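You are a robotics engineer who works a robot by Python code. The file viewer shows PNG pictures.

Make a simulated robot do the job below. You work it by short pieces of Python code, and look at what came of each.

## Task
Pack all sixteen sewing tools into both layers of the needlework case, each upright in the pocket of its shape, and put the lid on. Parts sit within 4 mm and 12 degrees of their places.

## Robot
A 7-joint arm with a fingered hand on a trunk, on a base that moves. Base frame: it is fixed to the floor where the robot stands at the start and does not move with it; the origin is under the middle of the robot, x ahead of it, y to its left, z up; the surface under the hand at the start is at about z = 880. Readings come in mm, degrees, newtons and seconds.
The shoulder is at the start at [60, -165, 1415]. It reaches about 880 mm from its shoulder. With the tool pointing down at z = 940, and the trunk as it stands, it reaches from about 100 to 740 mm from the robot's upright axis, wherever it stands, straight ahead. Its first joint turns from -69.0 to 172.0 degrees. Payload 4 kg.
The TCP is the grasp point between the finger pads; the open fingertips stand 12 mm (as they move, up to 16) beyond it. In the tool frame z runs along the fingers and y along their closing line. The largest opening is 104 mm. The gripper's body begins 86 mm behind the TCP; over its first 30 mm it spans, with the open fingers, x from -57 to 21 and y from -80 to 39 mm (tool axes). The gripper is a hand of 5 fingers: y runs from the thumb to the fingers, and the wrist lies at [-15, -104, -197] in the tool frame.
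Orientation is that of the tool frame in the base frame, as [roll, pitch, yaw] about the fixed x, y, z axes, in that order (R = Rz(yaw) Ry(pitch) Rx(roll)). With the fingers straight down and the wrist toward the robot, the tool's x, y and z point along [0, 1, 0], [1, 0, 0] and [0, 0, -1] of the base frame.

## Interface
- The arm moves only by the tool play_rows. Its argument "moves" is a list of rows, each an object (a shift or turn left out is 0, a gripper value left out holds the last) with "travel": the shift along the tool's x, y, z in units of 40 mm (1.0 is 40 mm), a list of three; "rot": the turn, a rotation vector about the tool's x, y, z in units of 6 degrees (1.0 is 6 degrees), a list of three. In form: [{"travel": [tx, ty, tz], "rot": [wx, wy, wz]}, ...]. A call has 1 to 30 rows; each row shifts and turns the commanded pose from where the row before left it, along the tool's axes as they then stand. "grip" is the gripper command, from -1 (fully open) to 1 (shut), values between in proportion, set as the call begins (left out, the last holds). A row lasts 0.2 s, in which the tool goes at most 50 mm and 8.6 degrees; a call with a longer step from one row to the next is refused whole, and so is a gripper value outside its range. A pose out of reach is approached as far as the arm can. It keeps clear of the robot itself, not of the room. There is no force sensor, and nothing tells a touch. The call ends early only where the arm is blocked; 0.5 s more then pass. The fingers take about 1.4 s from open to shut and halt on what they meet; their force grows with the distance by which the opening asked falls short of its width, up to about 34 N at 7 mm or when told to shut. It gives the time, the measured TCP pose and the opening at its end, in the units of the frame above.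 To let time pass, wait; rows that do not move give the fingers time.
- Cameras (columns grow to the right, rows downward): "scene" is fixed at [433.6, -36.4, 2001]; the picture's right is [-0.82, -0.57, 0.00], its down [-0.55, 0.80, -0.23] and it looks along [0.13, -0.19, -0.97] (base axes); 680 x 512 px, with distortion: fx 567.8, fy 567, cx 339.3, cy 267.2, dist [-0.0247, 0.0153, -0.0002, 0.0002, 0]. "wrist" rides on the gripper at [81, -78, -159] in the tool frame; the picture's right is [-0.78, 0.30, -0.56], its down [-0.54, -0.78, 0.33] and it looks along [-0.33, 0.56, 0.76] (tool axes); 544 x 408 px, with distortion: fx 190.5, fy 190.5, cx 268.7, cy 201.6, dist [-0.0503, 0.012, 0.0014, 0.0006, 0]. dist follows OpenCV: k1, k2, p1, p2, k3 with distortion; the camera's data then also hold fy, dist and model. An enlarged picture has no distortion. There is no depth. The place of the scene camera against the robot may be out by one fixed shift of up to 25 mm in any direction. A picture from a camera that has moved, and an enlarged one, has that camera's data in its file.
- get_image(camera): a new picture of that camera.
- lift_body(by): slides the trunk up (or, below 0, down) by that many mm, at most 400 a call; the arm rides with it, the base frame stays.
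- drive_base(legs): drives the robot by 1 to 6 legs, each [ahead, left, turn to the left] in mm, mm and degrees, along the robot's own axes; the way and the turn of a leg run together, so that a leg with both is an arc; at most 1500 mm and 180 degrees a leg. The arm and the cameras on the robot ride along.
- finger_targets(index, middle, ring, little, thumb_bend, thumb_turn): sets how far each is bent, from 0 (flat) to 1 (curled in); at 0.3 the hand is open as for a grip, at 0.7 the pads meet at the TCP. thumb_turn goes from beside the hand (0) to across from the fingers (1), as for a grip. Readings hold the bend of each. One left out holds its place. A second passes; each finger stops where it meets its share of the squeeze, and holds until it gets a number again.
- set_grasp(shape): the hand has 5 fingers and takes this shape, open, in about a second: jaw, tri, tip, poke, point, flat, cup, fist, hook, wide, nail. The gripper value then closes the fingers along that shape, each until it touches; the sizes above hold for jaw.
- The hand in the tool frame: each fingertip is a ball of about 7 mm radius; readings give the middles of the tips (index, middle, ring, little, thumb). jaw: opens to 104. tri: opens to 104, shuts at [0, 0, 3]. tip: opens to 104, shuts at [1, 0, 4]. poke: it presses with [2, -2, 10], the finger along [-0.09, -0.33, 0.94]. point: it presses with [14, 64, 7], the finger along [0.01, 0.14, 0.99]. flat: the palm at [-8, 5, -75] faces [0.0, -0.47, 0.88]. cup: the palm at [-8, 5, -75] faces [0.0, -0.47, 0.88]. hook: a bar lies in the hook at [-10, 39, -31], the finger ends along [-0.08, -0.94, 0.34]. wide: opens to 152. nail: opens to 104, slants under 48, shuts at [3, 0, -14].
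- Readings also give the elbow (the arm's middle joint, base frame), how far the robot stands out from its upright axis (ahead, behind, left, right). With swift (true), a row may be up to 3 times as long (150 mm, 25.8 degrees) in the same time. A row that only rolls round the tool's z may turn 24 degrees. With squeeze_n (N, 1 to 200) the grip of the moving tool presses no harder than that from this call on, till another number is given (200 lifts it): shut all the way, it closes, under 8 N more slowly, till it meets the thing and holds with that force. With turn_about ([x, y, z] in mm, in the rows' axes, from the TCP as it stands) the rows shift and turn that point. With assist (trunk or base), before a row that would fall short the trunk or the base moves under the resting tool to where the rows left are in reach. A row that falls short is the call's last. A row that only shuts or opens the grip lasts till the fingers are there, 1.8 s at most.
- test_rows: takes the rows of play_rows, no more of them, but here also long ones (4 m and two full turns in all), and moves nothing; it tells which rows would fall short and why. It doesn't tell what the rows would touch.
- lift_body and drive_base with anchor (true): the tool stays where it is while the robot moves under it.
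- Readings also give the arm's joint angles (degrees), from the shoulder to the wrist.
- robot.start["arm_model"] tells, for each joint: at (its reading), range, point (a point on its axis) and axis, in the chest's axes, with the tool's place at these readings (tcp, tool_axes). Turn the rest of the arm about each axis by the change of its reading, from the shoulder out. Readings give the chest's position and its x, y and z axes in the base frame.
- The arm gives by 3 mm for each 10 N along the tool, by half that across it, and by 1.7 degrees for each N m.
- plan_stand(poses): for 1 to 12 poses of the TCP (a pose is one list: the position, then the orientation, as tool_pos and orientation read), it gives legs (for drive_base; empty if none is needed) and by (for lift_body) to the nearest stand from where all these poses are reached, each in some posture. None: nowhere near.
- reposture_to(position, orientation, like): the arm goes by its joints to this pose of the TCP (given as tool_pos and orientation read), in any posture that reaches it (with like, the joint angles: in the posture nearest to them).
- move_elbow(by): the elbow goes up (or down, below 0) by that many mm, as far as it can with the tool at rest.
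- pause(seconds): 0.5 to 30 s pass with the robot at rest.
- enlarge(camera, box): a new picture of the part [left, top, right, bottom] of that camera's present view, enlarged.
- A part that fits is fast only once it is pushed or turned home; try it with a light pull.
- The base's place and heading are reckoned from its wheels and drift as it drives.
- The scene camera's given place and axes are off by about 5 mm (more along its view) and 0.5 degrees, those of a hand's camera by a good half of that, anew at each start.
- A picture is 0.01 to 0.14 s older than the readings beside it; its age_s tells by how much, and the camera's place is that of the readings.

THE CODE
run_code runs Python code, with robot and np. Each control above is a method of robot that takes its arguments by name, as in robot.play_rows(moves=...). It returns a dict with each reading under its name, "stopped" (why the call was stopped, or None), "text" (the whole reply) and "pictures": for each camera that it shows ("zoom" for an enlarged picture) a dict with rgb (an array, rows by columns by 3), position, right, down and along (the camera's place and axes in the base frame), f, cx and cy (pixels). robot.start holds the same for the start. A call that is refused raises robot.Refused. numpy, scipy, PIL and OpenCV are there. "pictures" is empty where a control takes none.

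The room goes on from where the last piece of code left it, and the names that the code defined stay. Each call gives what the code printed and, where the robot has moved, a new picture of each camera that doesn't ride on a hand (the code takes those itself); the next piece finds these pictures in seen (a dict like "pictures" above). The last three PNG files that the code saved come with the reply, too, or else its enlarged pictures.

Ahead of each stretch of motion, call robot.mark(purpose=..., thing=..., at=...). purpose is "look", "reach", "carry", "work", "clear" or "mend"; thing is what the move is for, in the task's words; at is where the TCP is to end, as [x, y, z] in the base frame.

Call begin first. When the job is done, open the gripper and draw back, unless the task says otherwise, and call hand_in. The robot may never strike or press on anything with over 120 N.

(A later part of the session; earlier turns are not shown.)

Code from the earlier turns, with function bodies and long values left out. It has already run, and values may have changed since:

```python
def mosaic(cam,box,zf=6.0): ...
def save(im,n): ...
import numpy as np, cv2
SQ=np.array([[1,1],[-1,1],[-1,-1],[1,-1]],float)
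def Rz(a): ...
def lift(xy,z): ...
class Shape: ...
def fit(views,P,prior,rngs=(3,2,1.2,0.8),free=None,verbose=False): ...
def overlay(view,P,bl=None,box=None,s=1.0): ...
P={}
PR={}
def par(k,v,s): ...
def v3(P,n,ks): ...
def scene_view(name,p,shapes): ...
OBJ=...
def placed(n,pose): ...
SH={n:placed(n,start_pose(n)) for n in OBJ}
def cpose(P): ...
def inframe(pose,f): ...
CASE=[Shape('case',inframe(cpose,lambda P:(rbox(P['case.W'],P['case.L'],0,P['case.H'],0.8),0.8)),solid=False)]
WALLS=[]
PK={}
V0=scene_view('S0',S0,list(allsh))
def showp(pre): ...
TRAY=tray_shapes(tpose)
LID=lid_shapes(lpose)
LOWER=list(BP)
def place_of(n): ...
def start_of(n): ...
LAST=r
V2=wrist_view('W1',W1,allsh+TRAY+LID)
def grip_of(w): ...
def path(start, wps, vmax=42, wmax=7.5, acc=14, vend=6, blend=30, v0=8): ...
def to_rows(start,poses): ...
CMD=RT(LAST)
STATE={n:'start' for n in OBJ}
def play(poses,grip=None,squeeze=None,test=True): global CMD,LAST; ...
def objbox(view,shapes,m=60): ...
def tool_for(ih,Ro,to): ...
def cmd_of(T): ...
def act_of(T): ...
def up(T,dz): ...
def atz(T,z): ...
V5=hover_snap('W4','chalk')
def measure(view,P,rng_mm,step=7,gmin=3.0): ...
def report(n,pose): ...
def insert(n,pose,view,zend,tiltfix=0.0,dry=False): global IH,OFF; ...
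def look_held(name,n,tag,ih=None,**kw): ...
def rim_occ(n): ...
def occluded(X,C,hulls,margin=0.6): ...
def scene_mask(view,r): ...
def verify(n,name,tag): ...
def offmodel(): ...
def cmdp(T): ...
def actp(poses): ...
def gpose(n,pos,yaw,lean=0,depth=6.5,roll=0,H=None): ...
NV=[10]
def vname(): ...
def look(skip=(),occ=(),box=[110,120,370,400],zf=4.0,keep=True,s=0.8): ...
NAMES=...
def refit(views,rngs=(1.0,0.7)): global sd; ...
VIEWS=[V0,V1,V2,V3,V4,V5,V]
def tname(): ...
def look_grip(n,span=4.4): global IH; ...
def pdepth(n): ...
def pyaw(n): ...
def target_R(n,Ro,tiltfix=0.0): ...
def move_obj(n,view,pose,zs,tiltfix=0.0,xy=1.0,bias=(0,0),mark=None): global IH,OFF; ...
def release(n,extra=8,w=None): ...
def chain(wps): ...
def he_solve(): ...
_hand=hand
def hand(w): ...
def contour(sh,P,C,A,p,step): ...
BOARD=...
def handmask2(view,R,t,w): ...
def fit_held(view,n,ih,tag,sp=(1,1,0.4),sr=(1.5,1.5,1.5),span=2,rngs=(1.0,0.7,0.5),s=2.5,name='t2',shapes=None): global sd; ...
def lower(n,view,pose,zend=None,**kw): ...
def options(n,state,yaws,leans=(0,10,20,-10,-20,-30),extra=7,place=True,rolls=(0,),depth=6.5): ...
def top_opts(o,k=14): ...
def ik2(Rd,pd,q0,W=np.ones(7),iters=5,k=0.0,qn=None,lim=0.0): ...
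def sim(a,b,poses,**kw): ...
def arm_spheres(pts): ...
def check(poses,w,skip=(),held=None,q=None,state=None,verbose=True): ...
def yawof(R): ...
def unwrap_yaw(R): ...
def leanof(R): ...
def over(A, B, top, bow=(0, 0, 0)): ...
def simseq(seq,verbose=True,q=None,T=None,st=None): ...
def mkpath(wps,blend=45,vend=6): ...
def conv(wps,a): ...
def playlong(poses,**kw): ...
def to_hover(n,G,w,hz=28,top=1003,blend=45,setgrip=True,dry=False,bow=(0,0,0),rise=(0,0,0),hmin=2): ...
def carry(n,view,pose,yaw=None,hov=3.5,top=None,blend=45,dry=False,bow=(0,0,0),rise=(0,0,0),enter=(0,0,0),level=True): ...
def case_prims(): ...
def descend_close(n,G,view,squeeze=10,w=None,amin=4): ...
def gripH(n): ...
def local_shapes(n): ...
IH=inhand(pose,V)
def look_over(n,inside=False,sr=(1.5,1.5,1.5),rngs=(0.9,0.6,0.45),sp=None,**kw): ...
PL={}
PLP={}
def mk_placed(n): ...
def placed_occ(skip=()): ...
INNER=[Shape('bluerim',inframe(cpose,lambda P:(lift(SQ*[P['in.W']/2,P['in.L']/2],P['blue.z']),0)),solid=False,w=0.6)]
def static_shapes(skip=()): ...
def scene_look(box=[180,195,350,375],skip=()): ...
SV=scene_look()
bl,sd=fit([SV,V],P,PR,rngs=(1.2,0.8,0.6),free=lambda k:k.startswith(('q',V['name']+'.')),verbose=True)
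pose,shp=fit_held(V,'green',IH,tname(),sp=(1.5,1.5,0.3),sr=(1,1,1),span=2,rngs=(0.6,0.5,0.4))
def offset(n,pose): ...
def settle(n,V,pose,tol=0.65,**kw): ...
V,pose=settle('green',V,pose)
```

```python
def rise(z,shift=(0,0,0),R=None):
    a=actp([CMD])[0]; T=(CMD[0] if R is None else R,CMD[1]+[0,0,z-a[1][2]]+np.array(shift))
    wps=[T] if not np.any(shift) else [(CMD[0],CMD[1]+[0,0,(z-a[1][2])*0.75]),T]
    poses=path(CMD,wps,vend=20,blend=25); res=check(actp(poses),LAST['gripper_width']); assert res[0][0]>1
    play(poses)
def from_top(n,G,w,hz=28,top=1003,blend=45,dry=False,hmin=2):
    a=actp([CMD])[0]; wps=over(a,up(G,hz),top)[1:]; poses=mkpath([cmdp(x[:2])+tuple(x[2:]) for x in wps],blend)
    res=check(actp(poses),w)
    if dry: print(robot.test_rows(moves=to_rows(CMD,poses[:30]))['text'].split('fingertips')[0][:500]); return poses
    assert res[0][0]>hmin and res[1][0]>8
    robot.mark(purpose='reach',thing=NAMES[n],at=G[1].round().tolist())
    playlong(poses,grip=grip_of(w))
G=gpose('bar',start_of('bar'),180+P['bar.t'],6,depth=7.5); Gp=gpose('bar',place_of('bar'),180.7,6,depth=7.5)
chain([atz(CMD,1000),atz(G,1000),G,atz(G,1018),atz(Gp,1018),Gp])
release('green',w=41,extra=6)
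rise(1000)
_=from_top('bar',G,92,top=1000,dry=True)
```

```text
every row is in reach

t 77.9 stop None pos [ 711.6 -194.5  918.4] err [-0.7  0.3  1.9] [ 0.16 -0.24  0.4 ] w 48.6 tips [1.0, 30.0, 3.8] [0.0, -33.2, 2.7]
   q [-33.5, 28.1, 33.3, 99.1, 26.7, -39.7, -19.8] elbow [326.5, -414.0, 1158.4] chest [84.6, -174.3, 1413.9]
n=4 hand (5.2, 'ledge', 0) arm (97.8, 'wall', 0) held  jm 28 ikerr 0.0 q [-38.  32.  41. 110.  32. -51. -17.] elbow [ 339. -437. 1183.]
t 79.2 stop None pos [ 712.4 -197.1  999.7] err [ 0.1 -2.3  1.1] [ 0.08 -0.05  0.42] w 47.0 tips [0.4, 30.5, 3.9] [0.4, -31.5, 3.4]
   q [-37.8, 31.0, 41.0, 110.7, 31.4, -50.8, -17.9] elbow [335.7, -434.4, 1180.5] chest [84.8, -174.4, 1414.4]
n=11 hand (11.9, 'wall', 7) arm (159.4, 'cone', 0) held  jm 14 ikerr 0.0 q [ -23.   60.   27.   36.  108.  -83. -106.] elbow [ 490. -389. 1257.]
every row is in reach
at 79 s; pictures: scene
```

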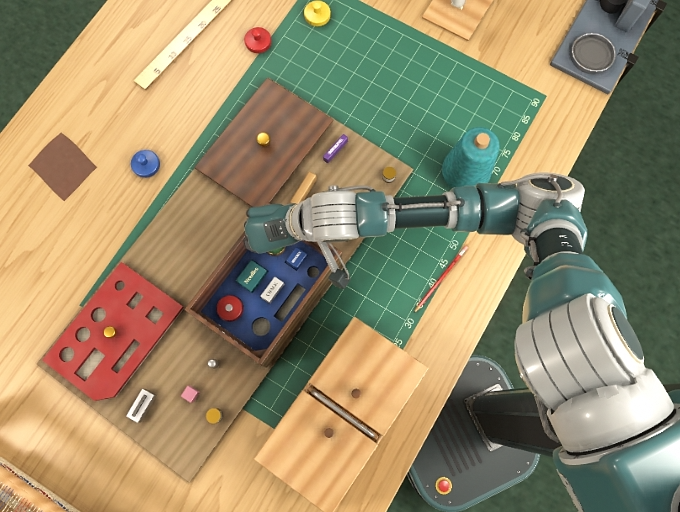

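```python
from_top('bar',G,92,top=1000)
V=look(zf=5.0)
VIEWS.append(V); refit(VIEWS,(0.8,)); showp('bar'); showp('bodkins'); showp('btn')
x=he_solve()
```

```text
n=11 hand (11.9, 'wall', 7) arm (159.4, 'cone', 0) held  jm 14 ikerr 0.0 q [ -23.   60.   27.   36.  108.  -83. -106.] elbow [ 490. -389. 1257.]
t 81.9 stop None pos [ 739.3 -324.8  939.2] err [ 2.8 -0.  -0.6] [ 0.02 -0.34  0.31] w 93.4 tips [0.2, 52.4, 3.9] [-1.1, -55.0, 3.1]
   q [-24.0, 57.3, 33.5, 39.8, 102.3, -83.6, -104.0] elbow [476.6, -393.8, 1249.8] chest [86.7, -173.8, 1415.8]
W30 1281 med 0.46 in 0.79
W30 [ 0.83  0.68 -1.08  0.08  0.17 -0.07]
actual [ 739.51 -323.8   938.74] minus predicted [ 1.21  0.77 -1.43] minus cmd [ 2.99  0.97 -1.04] [ 0.18 -0.29  0.29]
S0 3961 med 0.13 in 0.93
W0 1469 med 0.21 in 0.9
W1 2967 med 0.17 in 0.92
W2 2060 med 0.11 in 0.91
W3 1081 med 0.14 in 0.96
W4 1244 med 0.17 in 0.9
W11 955 med 0.21 in 0.94
W16 656 med 0.16 in 0.96
W21 644 med 0.3 in 0.91
W25 1105 med 0.13 in 0.94
W30 1279 med 0.31 in 0.87
bar.x=735.5±0.1 | bar.y=-323.0±0.2 | bar.W=18.1±0.1 | bar.H=25.8±0.2 | bar.t=5.7±0.1 | bar.L=78.0±0.1 | bar.r=3.2±0.2
bodkins.x=736.6±0.1 | bodkins.y=-438.4±0.3 | bodkins.W=13.8±0.1 | bodkins.H=20.5±0.2 | bodkins.t=-4.3±0.1 | bodkins.L=68.0±0.2 | bodkins.r=3.2±0.2
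btn.x=672.0±0.1 | btn.y=-298.7±0.2 | btn.W=15.8±0.1 | btn.H=18.4±0.2 | btn.t=1.9±0.3 | btn.L=29.9±0.1 | btn.r=0.9±0.2
true TCP in registered frame [ 2.01  1.73  3.12 -0.08  0.05  0.28] +- [0.2  0.15 0.57 0.02 0.02 0.04]
[-0.02 -1.99  3.61 -0.01 -0.02  0.28  1.5  -2.65  2.67 -0.09  0.12  0.06] rms 0.95
at 82 s; pictures: scene, t1.png
```

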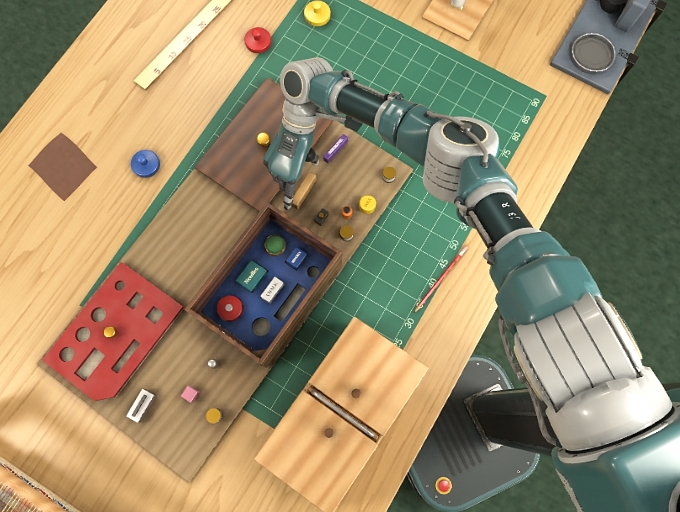

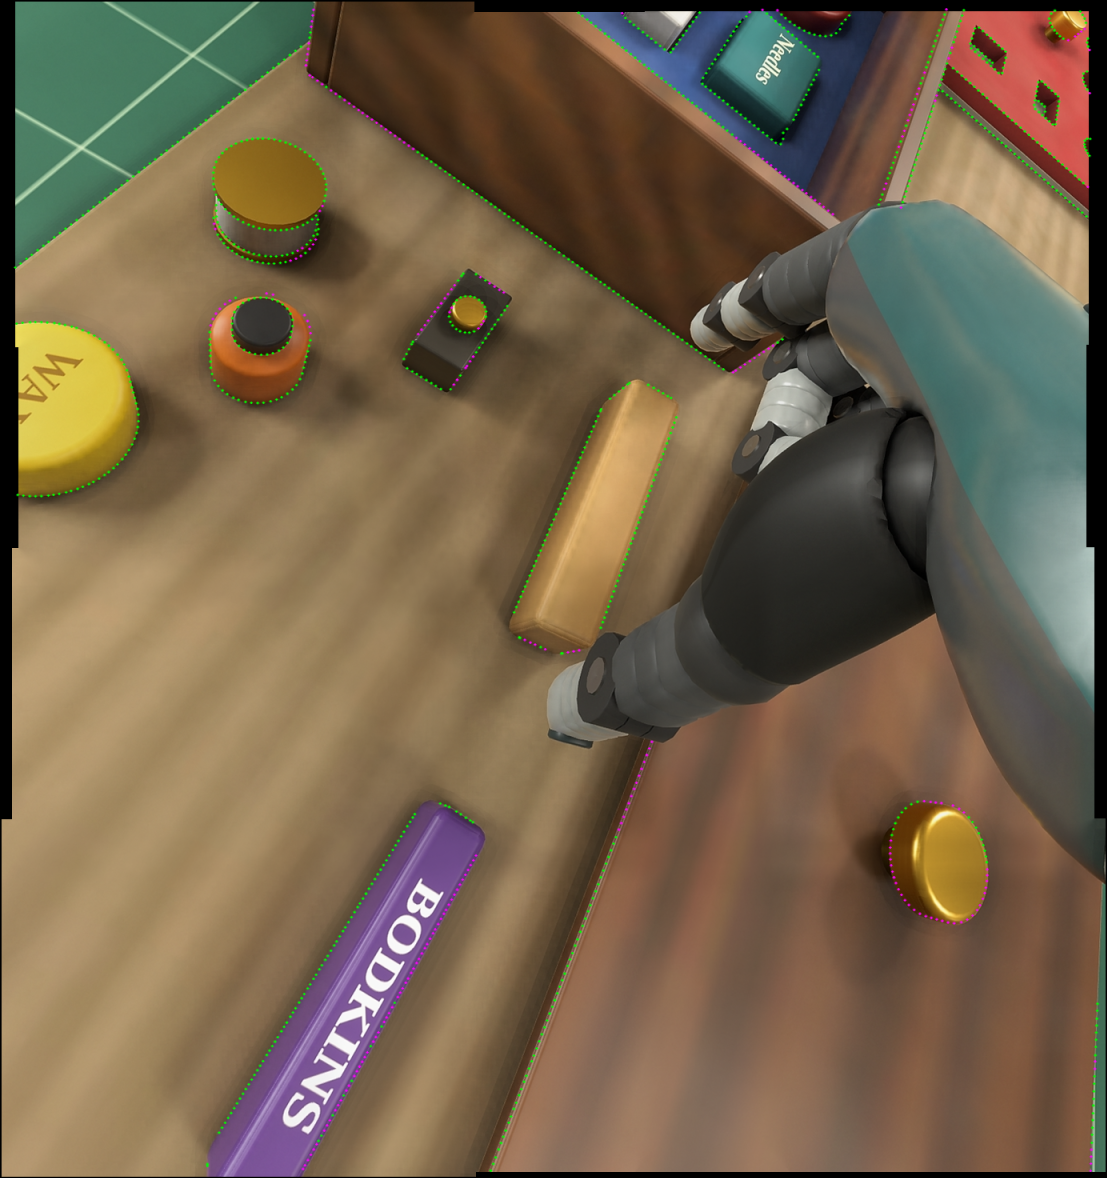

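```python
PINCH=np.array([2.1,0.9,9.0])
def hand(w):
    H=_hand(w).copy(); H[:,0]+=1.9; H[:,1]+=1.0; return H
G=gpose('bar',start_of('bar'),180+P['bar.t'],6,depth=7.8)
descend_close('bar',G,V)
V,pose=look_grip('bar')
carry('bar',V,pose,dry=True)
```

```text
n=3 hand (11.6, 'board', 2) arm (154.8, 'bodkins', 2) held  jm 24 ikerr 0.0 q [ -11.   58.   25.   26.   99.  -84. -111.] elbow [ 501. -359. 1241.]
t 83.7 stop None pos [ 735.8 -324.8  914.2] err [ 0.2 -0.3  1.3] [0.13 0.09 0.25] w 93.4 tips [0.2, 52.4, 3.9] [-1.1, -55.0, 3.1]
   q [-16.3, 56.9, 28.4, 31.6, 100.0, -83.9, -108.6] elbow [485.4, -374.3, 1239.8] chest [86.6, -173.8, 1415.8]
t 85.2 stop None pos [ 735.8 -324.8  914.1] err [ 0.2 -0.3  1.2] [0.13 0.09 0.25] w 76.3 tips [-0.1, 44.2, 4.1] [0.1, -44.5, 3.3]
   q [-16.3, 56.9, 28.4, 31.5, 100.0, -83.9, -108.6] elbow [485.4, -374.3, 1239.8] chest [86.7, -173.8, 1415.8]
W31 980 med 0.44 in 0.85
W31 [ 0.28  0.43 -1.58 -0.01 -0.02 -0.07]
actual [ 737.04 -324.93  913.47] minus predicted [-1.47 -1.23  1.42] minus cmd [ 1.43 -0.39  0.57] [0.17 0.04 0.33]
coarse [ 6.73 -0.4  -0.4   0.    0.  ]
W31 204 med 0.06 in 0.99
c30.x=-0.5±0.2 | c30.y=0.2±0.2 | c30.z=0.1±0.5 | c30.a=0.2±0.8 | c30.b=-0.2±0.3 | c30.c=0.1±0.2
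in hand: bottom [-1.4  2.3 28.3] centre at pad height [0.9 2.2 8.6] tilt [ 0.2 -0.2] dz 0.1
n=13 hand (17.7, 'wall', 12) arm (112.2, 'wall', 12) held (18.8, 'wall', 12) jm 21 ikerr 0.0 q [-35.  48.  24.  90.  92. -57. -60.] elbow [ 426. -425. 1225.]
every row is in reach
at 85 s; pictures: scene, t1.png, t2.png
```

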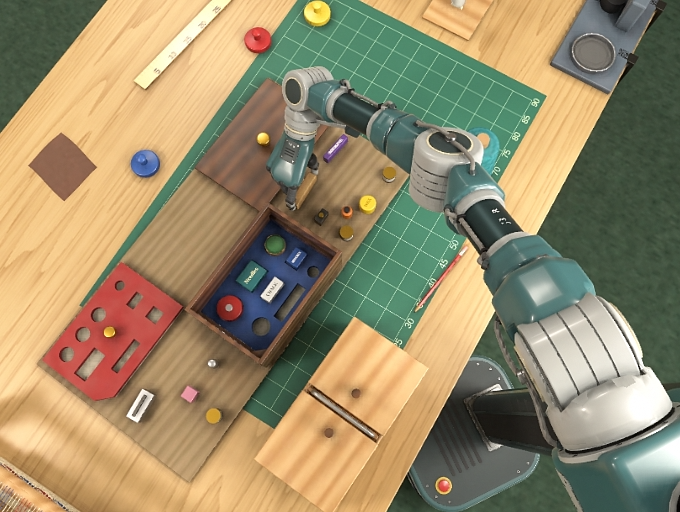

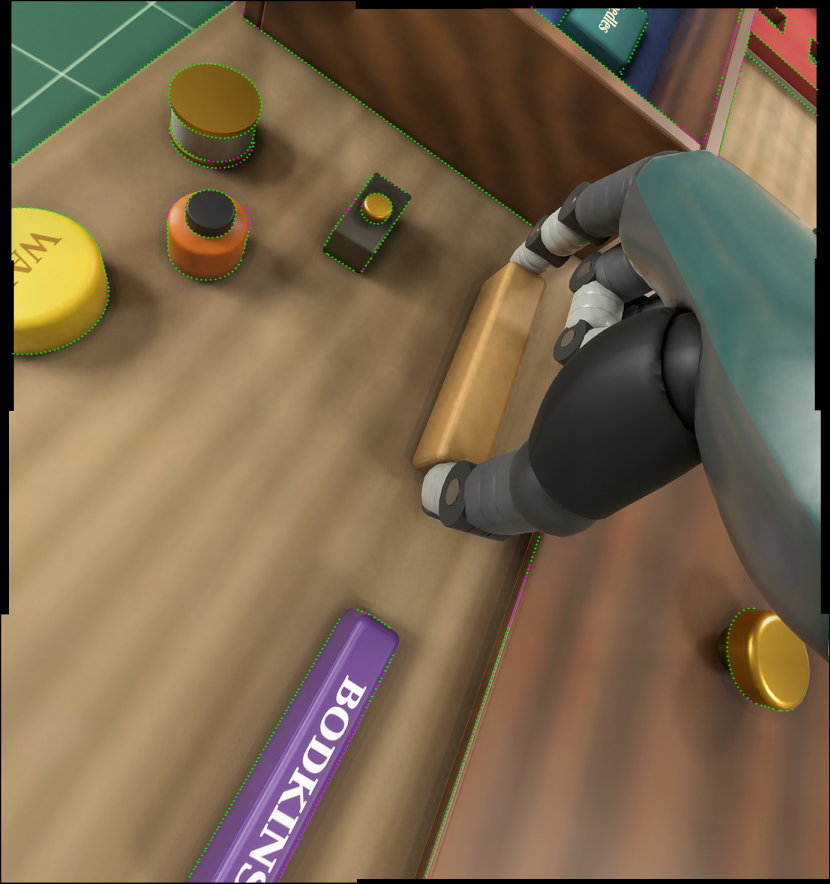

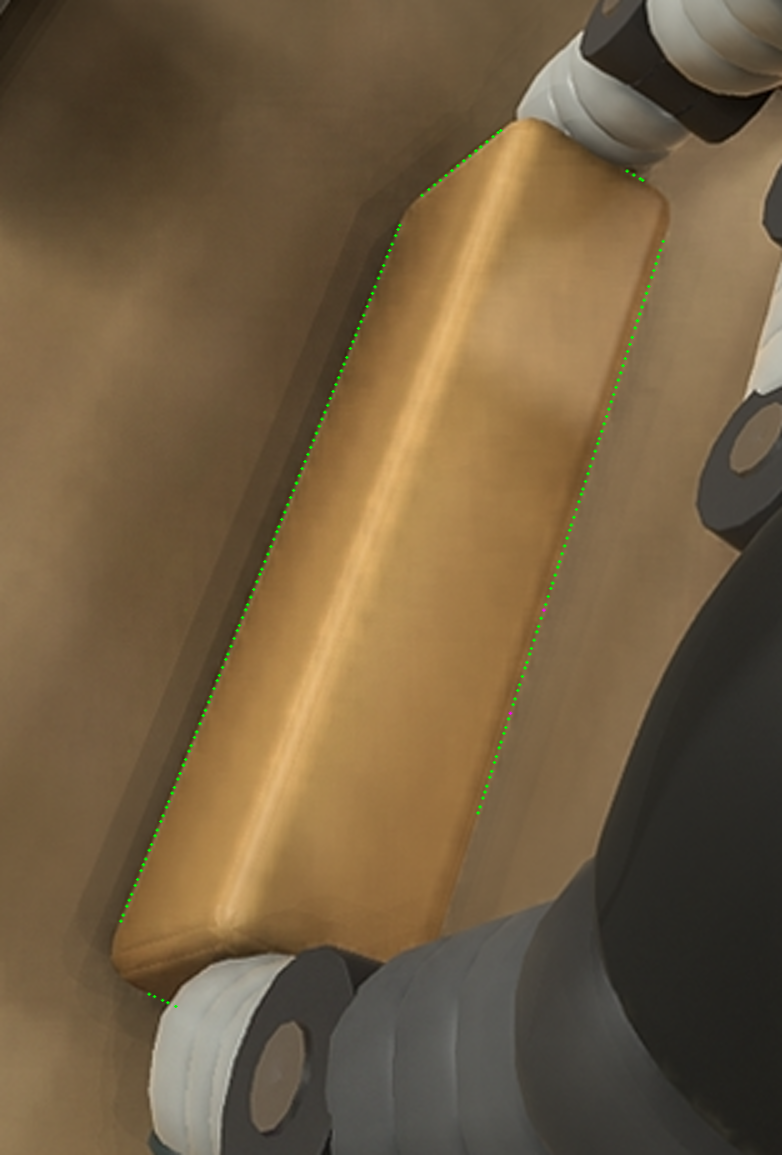

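```python
carry('bar',V,pose)
V,pose=look_over('bar')
```

```text
n=13 hand (17.7, 'wall', 12) arm (112.2, 'wall', 12) held (18.8, 'wall', 12) jm 21 ikerr 0.0 q [-35.  48.  24.  90.  92. -57. -60.] elbow [ 426. -425. 1225.]
t 89.0 stop None pos [ 617.8 -121.4  935.5] err [0.1 0.1 1.8] [ 0.19 -0.24  0.25] w 77.4 tips [-0.1, 44.4, 6.0] [0.1, -44.5, 3.3]
   q [-35.3, 47.7, 25.0, 91.7, 90.8, -56.9, -59.2] elbow [422.2, -423.9, 1223.5] chest [85.2, -175.0, 1415.8]
W32 1297 med 0.47 in 0.74
W32 [ 1.1   0.65 -0.08 -0.1   0.07 -0.09]
actual [ 618.1  -120.82  934.75] minus predicted [-1.52  0.46  0.93] minus cmd [0.44 0.64 1.08] [ 0.12 -0.23  0.3 ]
coarse [ 7.75  0.4  -0.4   0.    0.  ]
W32 204 med 0.03 in 1.0
c31.x=0.6±0.1 | c31.y=-0.1±0.2 | c31.z=-0.1±0.3 | c31.a=-0.7±0.6 | c31.b=0.3±0.2 | c31.c=-0.3±0.2
bar bottom - pocket floor [-0.87  0.21 15.32] tilt [-0.4 -0.1] yaw -0.2
at 89 s; pictures: scene, t1.png, t2.png
```

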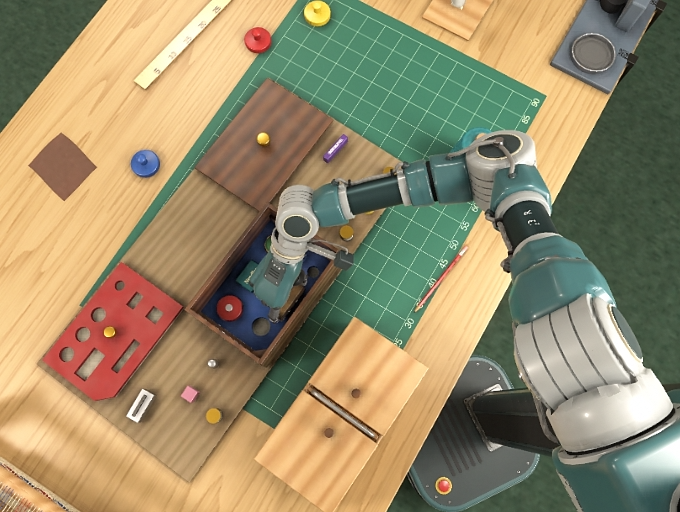

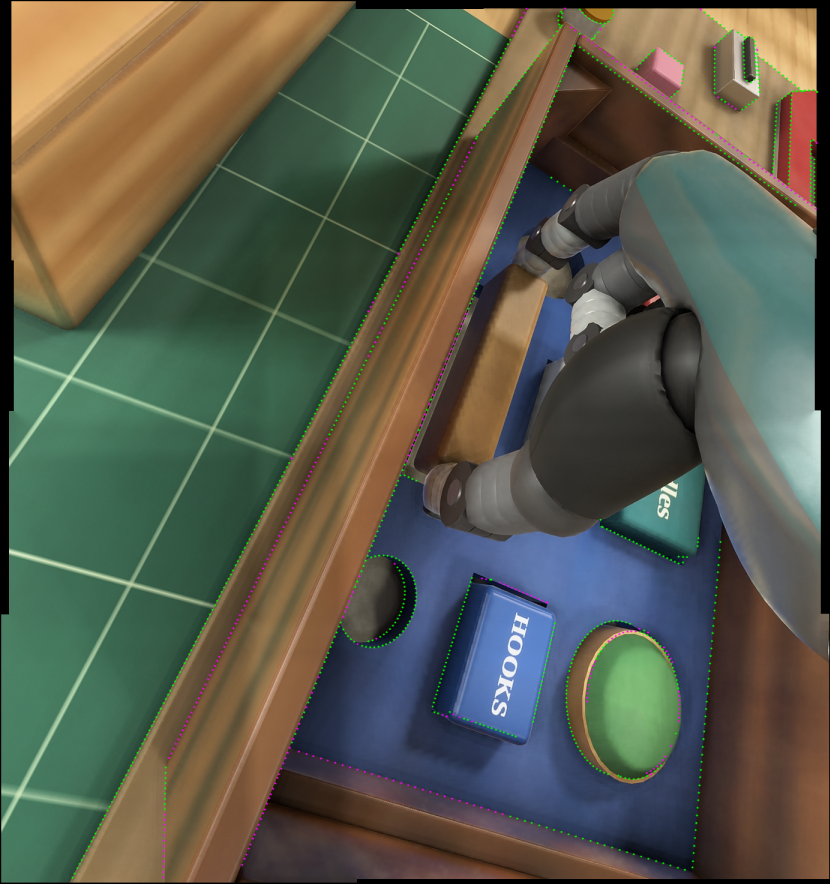

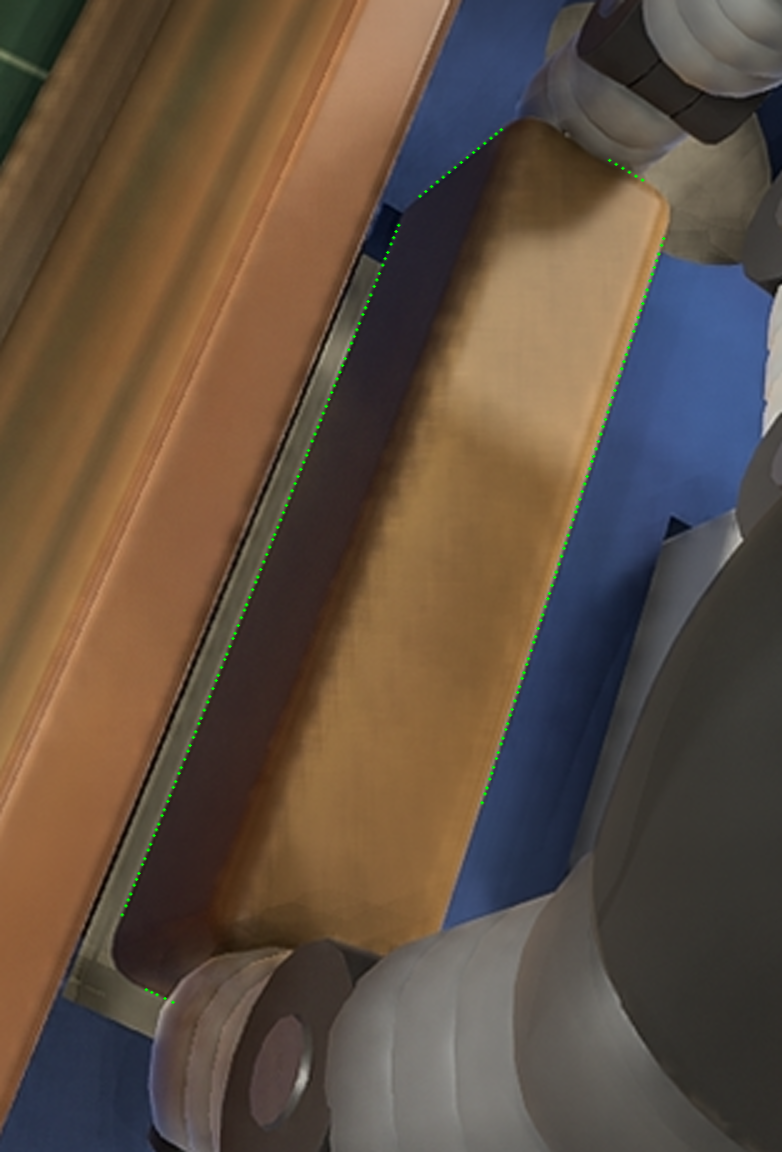

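```python
V,pose=settle('bar',V,pose)
```

```text
n=3 hand (16.4, 'wall', 2) arm (109.7, 'wall', 2) held  jm 32 ikerr 0.0 q [-34.  48.  24.  89.  92. -57. -61.] elbow [ 424. -424. 1221.]
t 89.7 stop None pos [ 618.6 -120.1  932.8] err [0.1 1.6 2.5] [ 0.19 -0.34  0.01] w 77.4 tips [-0.1, 44.4, 6.0] [0.1, -44.5, 3.3]
   q [-34.8, 47.6, 24.6, 91.1, 90.8, -56.8, -59.6] elbow [422.0, -426.1, 1222.4] chest [85.2, -174.9, 1415.8]
W33 1312 med 0.41 in 0.76
W33 [ 3.22  0.58  0.52 -0.01  0.07 -0.06]
actual [ 619.1  -120.36  931.92] minus predicted [-0.12  0.75  0.68] minus cmd [0.56 1.3  1.6 ] [ 0.11 -0.21  0.12]
coarse [ 5.36 -0.   -0.    0.    0.  ]
W33 198 med 0.06 in 0.97
c32.x=0.0±0.1 | c32.y=0.0±0.2 | c32.z=-0.1±0.3 | c32.a=0.0±0.4 | c32.b=-0.1±0.2 | c32.c=0.0±0.1
bar bottom - pocket floor [ 0.2   0.69 12.41] tilt [-0.4 -0.2] yaw -0.1
zs [11.8 10.2  7.   3.9  0.8]
n=5 hand (14.3, 'wall', 4) arm (98.6, 'wall', 4) held  jm 32 ikerr 0.0 q [-32.  47.  23.  88.  91. -57. -62.] elbow [ 423. -420. 1216.]
t 91.3 stop None pos [ 618.5 -120.3  919.6] err [0.1 2.  0.9] [ 0.29 -0.34 -0.14] w 77.4 tips [-0.1, 44.4, 6.0] [0.1, -44.5, 3.3]
   q [-33.4, 46.9, 23.1, 89.1, 90.7, -56.4, -61.3] elbow [419.0, -422.5, 1217.7] chest [85.0, -175.0, 1415.9]
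W34 1251 med 0.47 in 0.7
W34 [ 2.07  0.95 -0.37 -0.12  0.16 -0.12]
actual [ 619.43 -120.78  920.01] minus predicted [0.46 0.69 0.06] minus cmd [1.08 1.57 1.3 ] [ 0.16 -0.22 -0.06]
coarse [ 7.94 -0.    0.4   0.    0.  ]
W34 94 med 0.03 in 0.99
c33.x=-0.0±0.4 | c33.y=-0.3±0.8 | c33.z=0.1±0.9 | c33.a=1.3±2.3 | c33.b=0.6±2.0 | c33.c=0.4±1.0
bar bottom - pocket floor [0.38 0.32 0.65] tilt [0.9 0.5] yaw 0.2
at 91 s; pictures: scene, t1.png, t2.png
```

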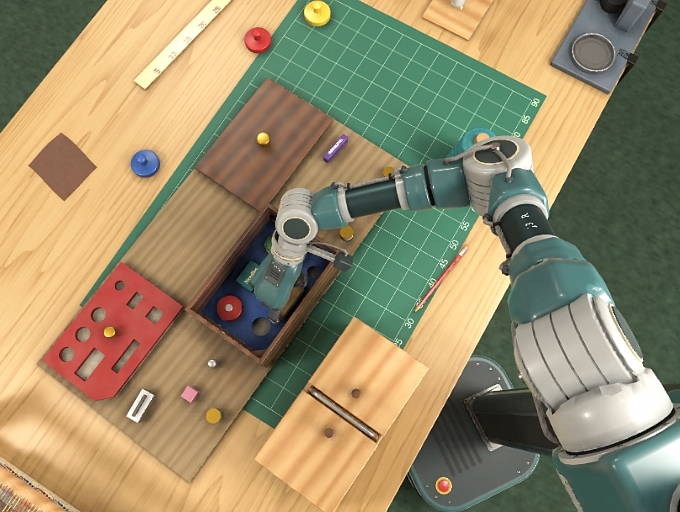

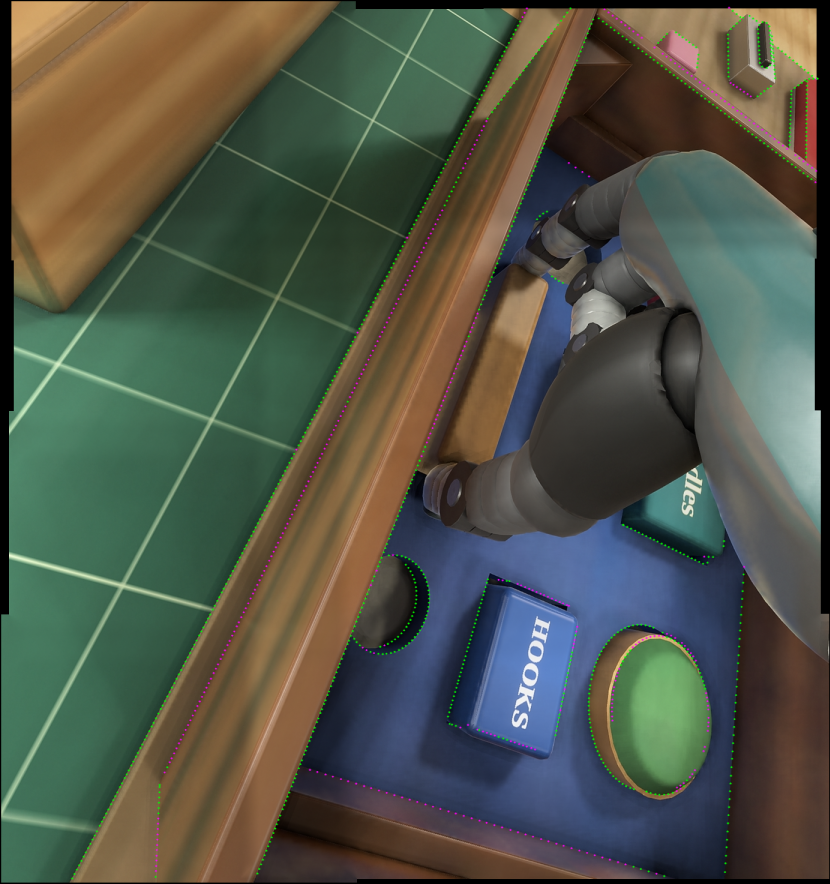

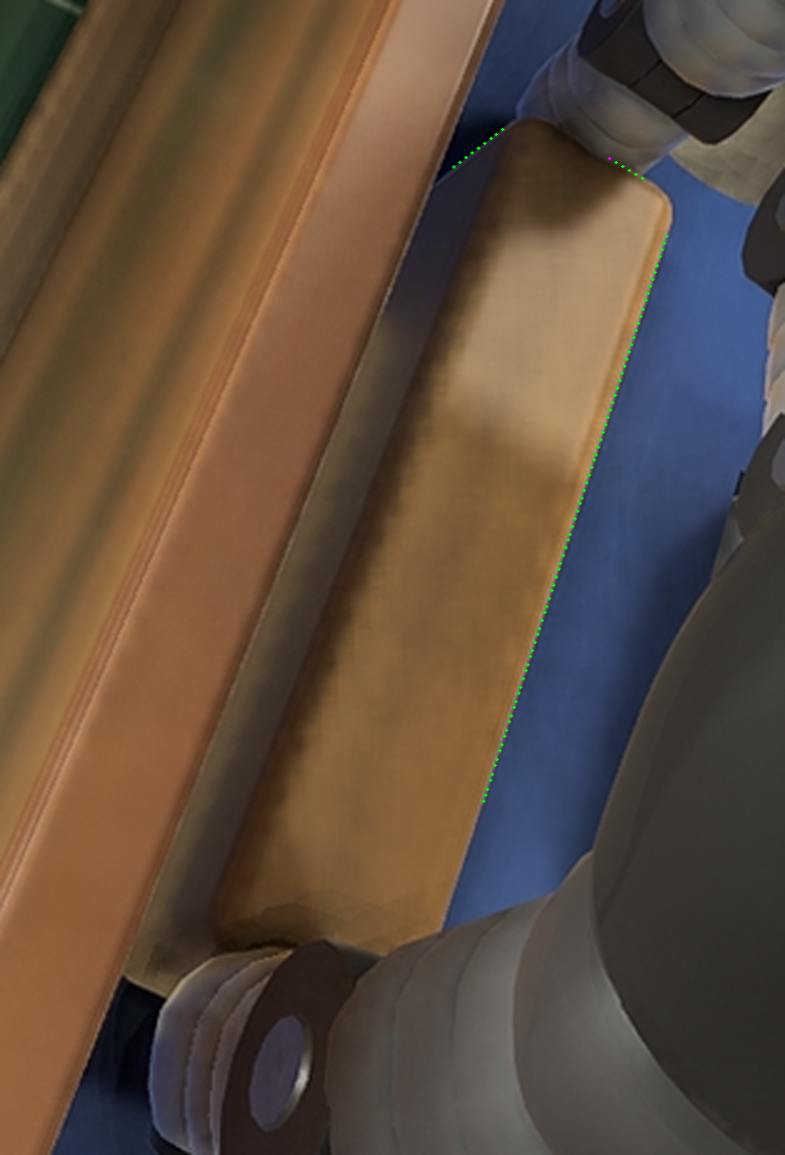

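```python
release('bar',w=78,extra=9)
st=dict(STATE)
o=options('wax',st,range(100,251,5),leans=(0,5,10,15,20,-10),extra=6); print('wax',top_opts(o,20))
o=options('wax',st,range(100,251,10),leans=(0,10),extra=14,place=False); print('wax pick',' '.join(f"{a[0]}/{a[1]}:{v[0]:.0f}{v[1][:4]}" for a,v in o.items()))
st['wax']='placed'
o=options('bottle',st,range(170,251,5),leans=(10,15,20,25,30),extra=6); print('bottle',top_opts(o,20))
o=options('bottle',st,range(60,251,10),leans=(22,),extra=12,place=False); print('bottle pick',' '.join(f"{a[0]}/{a[1]}:{v[0]:.0f}{v[1][:4]}" for a,v in o.items()))
bl=measure(VIEWS[6],P,0.8); save(overlay(VIEWS[6],P,bl,objbox(VIEWS[6],SH['bottle'],50),5),'t2')
```

```text
t 92.8 stop None pos [ 618.4 -120.3  919.2] err [0.  2.  0.5] [ 0.19 -0.34 -0.13] w 88.0 tips [-0.4, 51.2, 3.9] [-1.1, -50.5, 4.0]
   q [-33.4, 46.9, 23.1, 89.1, 90.7, -56.4, -61.2] elbow [419.0, -422.5, 1217.7] chest [85.1, -174.9, 1415.8]
wax 115/20/0:7.1bar 200/0/0:6.4ledg 120/15/0:6.5bar 115/15/0:6.5wall 120/10/0:6.3wall 200/5/0:5.9ledg 110/20/0:6.1wall 205/0/0:5.6corn 125/5/0:5.6wall 195/0/0:5.4ledg 125/10/0:5.5bar 120/20/0:5.4bar 210/0/0:5.0corn 195/5/0:5.0ledg 205/5/0:5.0wall 190/0/0:4.7ledg 200/10/0:4.6wall 130/5/0:4.5bar 130/0/0:4.4wall 125/15/0:4.6bar
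wax pick 100/0:14bott 100/10:16bott 110/0:8bott 110/10:10bott 120/0:3bott 120/10:5bott 130/0:-1bott 130/10:-0bott 140/0:-4bott 140/10:-3bott 150/0:-4bott 150/10:-4bott 160/0:-2bott 160/10:-3bott 170/0:3bott 170/10:1bott 180/0:8bott 180/10:6bott 190/0:13bott 190/10:12bott 200/0:19bott 200/10:13bott 210/0:19bott 210/10:13bott 220/0:20bott 220/10:13bott 230/0:22bott 230/10:15bott 240/0:23bott 240/10:16bott 250/0:24bott 250/10:17bott
bottle 210/20/0:6.7bar 205/15/0:6.1wall 205/20/0:5.7bar 210/25/0:5.5hook 200/20/0:5.1bar 205/25/0:5.1bar 200/25/0:4.7bar 205/30/0:4.6bar 215/25/0:4.4hook 205/10/0:4.1wall 195/25/0:4.4bar 200/15/0:4.2wall 210/15/0:4.1wall 210/30/0:4.2hook 200/30/0:4.2bar 215/20/0:3.8wall 195/30/0:4.0bar 195/20/0:3.7wall 220/25/0:3.3wall 190/30/0:3.3wall
bottle pick 60/22:6spA 70/22:9spA 80/22:13spA 90/22:17btn 100/22:13btn 110/22:10btn 120/22:8btn 130/22:6btn 140/22:6btn 150/22:8btn 160/22:12btn 170/22:13spA 180/22:9spA 190/22:6spA 200/22:2spA 210/22:0spA 220/22:-1spA 230/22:-0spA 240/22:2spA 250/22:3wall
at 93 s; pictures: scene, t2.png
```

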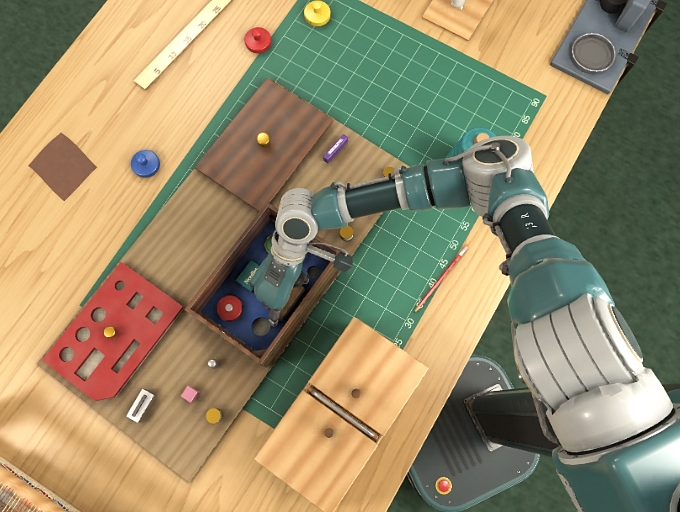

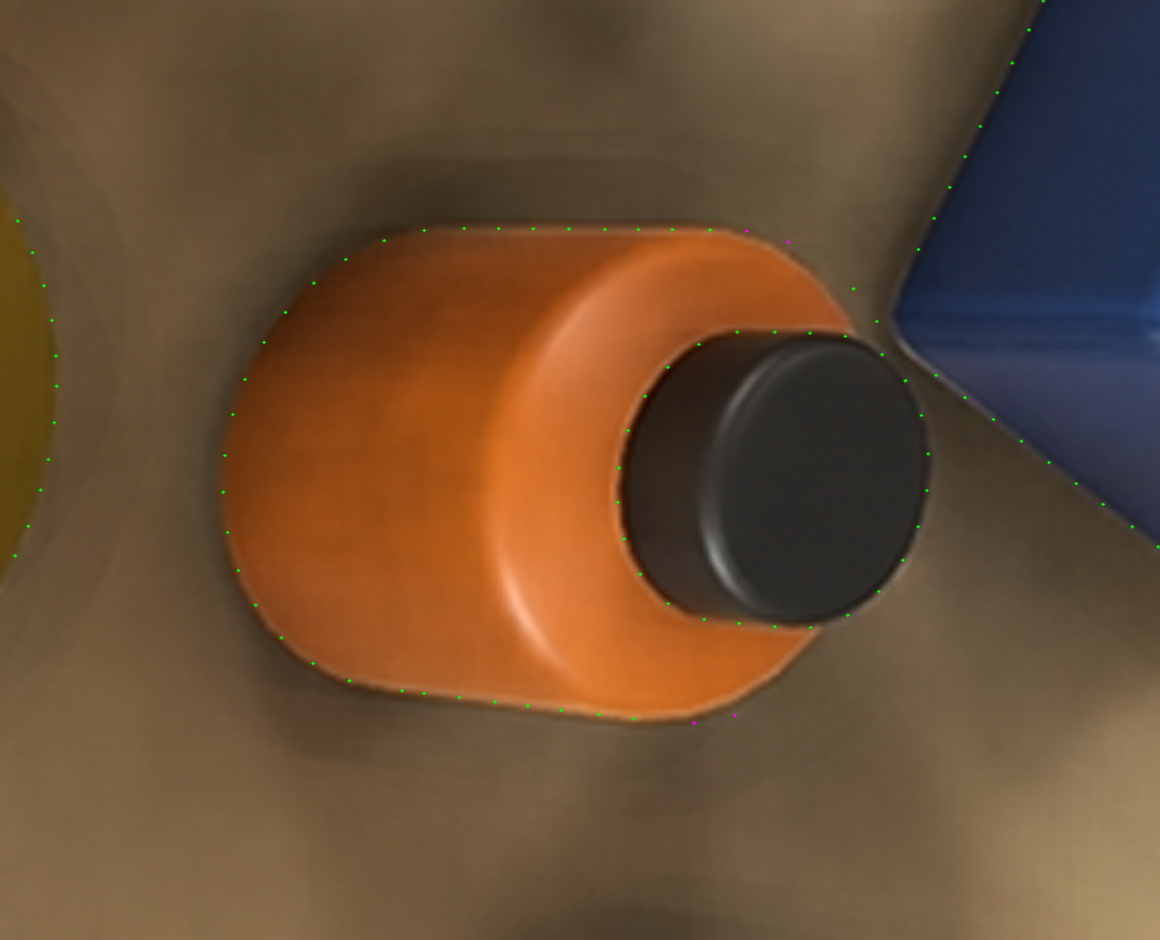

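```python
rise(1000)
G=gpose('wax',start_of('wax'),200,0,depth=6.8)
from_top('wax',G,48,top=1000)
V=look(zf=5.0)
VIEWS.append(V)
vs=[dict(v,shapes=SH['wax'],occ=[s for s in v['shapes'] if s.solid and s.group!='wax']) for v in VIEWS if any(s is SH['wax'][0] for s in v['shapes'])]
bl,sd=fit(vs,P,PR,rngs=(0.8,),free=lambda k:k.startswith('wax.')); showp('wax')
G=gpose('wax',start_of('wax'),200,0,depth=6.8)
descend_close('wax',G,V)
V,pose=look_grip('wax')
carry('wax',V,pose,yaw=200.5,dry=True)
```

```text
n=4 hand (7.0, 'bar', 0) arm (110.2, 'wall', 0) held  jm 25 ikerr 0.0 q [-41.  51.  34.  99.  93. -61. -53.] elbow [ 428. -443. 1250.]
t 94.2 stop None pos [ 617.  -121.7 1000. ] err [-1.4  0.6  1.2] [ 0.09 -0.24 -0.22] w 88.0 tips [-0.4, 51.2, 3.9] [-1.1, -50.5, 4.0]
   q [-42.1, 50.5, 34.5, 99.9, 92.3, -60.6, -52.4] elbow [426.9, -446.4, 1251.1] chest [86.4, -173.6, 1416.6]
n=11 hand (18.4, 'wall', 4) arm (117.0, 'cone', 10) held  jm 10 ikerr 0.0 q [ -49.   39.   53.   70.   98.  -86. -113.] elbow [ 359. -472. 1239.]
t 97.4 stop None pos [ 612.4 -375.1  939.5] err [1.1 0.8 1.5] [ 0.02 -0.25 -0.06] w 47.3 tips [-0.2, 30.3, 4.2] [-0.1, -31.6, 2.6]
   q [-46.1, 36.0, 55.9, 72.4, 93.2, -88.4, -111.2] elbow [348.1, -464.4, 1222.6] chest [84.4, -176.3, 1416.2]
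W35 871 med 0.26 in 0.86
W35 [ 0.08 -0.02 -1.81 -0.04  0.01 -0.02]
actual [ 611.85 -374.71  938.15] minus predicted [-1.25  0.12 -0.04] minus cmd [0.52 1.15 0.14] [ 0.08 -0.36  0.02]
wax.x=610.8±0.0 | wax.y=-374.7±0.0 | wax.W=33.9±0.1 | wax.H=22.8±0.1 | wax.r=1.3±0.2
n=3 hand (9.5, 'board', 2) arm (98.1, 'cone', 2) held  jm 22 ikerr 0.0 q [ -42.   37.   52.   65.   92.  -87. -115.] elbow [ 362. -455. 1214.]
t 98.3 stop None pos [ 614.5 -374.9  908.6] err [ 1.9  1.1 -1.4] [ 0.12 -0.46  0.22] w 47.3 tips [-0.2, 30.3, 4.2] [-0.1, -31.6, 2.6]
   q [-42.6, 36.6, 52.5, 66.6, 91.9, -87.1, -115.4] elbow [357.1, -451.9, 1211.1] chest [84.6, -176.2, 1416.2]
t 99.8 stop None pos [ 612.6 -375.8  910. ] err [ 0.   0.2 -0. ] [ 0.12 -0.46  0.22] w 28.8 tips [0.6, 20.9, 4.0] [-0.5, -22.1, 2.5]
   q [-42.7, 36.6, 52.6, 66.8, 91.9, -87.1, -115.3] elbow [357.1, -451.9, 1211.1] chest [84.5, -176.2, 1416.2]
W36 729 med 0.27 in 0.84
W36 [ 0.08  0.27 -2.67 -0.11 -0.01  0.02]
actual [ 613.74 -375.15  909.43] minus predicted [ 0.42 -0.23 -0.8 ] minus cmd [ 1.17  0.84 -0.58] [ 0.17 -0.62  0.32]
coarse [ 7.6 -0.4 -0.4  0.   0. ]
W36 130 med 0.12 in 1.0
c34.x=-0.6±0.1 | c34.y=-0.5±0.2 | c34.z=0.6±0.3 | c34.a=-0.1±1.5 | c34.b=-0.1±0.6 | c34.c=0.3±3.0
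in hand: bottom [ 3.4  1.1 23.7] centre at pad height [3.4 1.1 6.8] tilt [-0.1 -0.1] dz 0.6
n=15 hand (7.8, 'wall', 13) arm (105.3, 'cone', 0) held (15.6, 'bar', 14) jm 16 ikerr 0.0 q [-12.  45.  15.  81.  82. -70. -75.] elbow [ 450. -349. 1180.]
every row is in reach
at 100 s; pictures: scene, t1.png, t2.png
```

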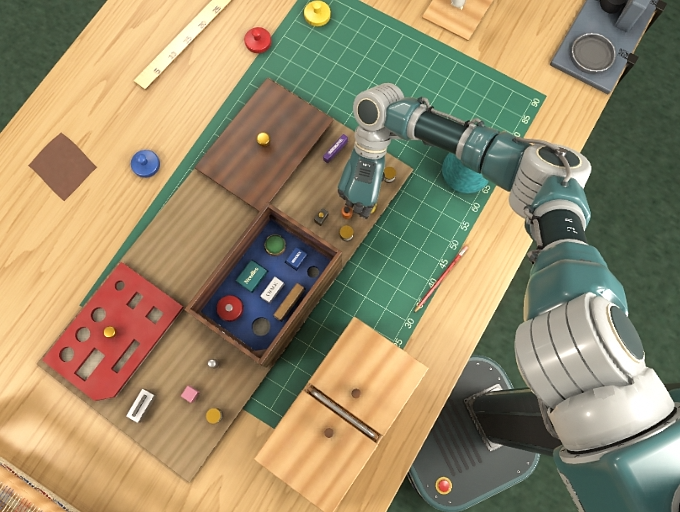

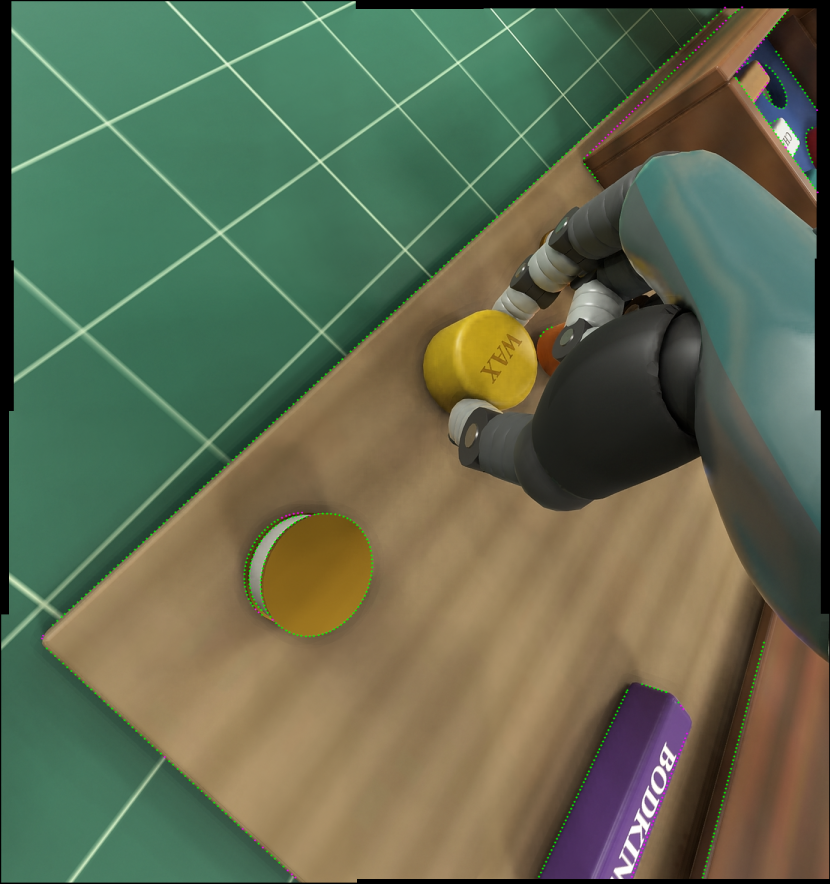

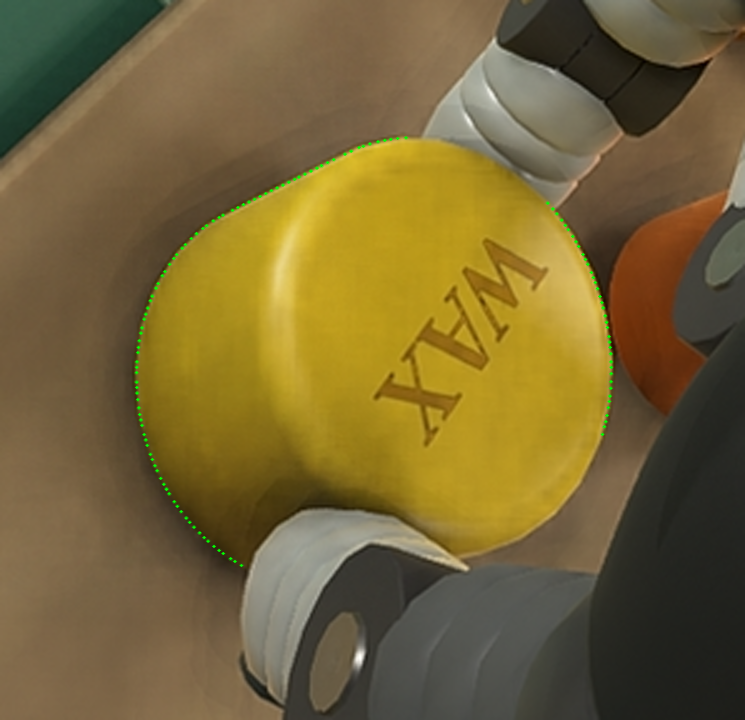

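```python
carry('wax',V,pose,yaw=201)
V,pose=look_over('wax')
```

```text
n=15 hand (7.9, 'wall', 13) arm (105.3, 'cone', 0) held (15.7, 'bar', 14) jm 16 ikerr 0.0 q [-12.  45.  15.  81.  83. -70. -76.] elbow [ 451. -349. 1180.]
t 104.0 stop None pos [637.5 -49.5 930. ] err [-0.2  0.7  2. ] [ 0.34 -0.13 -0.08] w 28.8 tips [0.6, 20.9, 4.0] [-0.5, -22.1, 2.5]
   q [-13.6, 45.6, 15.0, 83.4, 83.3, -69.4, -74.9] elbow [450.7, -354.6, 1183.3] chest [84.9, -173.1, 1415.0]
W37 1299 med 0.34 in 0.81
W37 [ 2.02  1.23 -1.09 -0.05  0.01  0.06]
actual [638.27 -47.9  929.33] minus predicted [-0.25  0.55  0.1 ] minus cmd [0.54 2.31 1.34] [ 0.35 -0.19  0.16]
coarse [ 6.91 -0.   -0.    0.    0.  ]
W37 128 med 0.14 in 0.99
c35.x=-0.0±0.1 | c35.y=-0.1±0.2 | c35.z=0.1±0.2 | c35.a=-0.0±1.2 | c35.b=-0.1±0.5 | c35.c=-0.0±1.4
wax bottom - pocket floor [-0.27  0.6  14.63] tilt [ 0.1 -0.2] yaw -
at 104 s; pictures: scene, t1.png, t2.png
```

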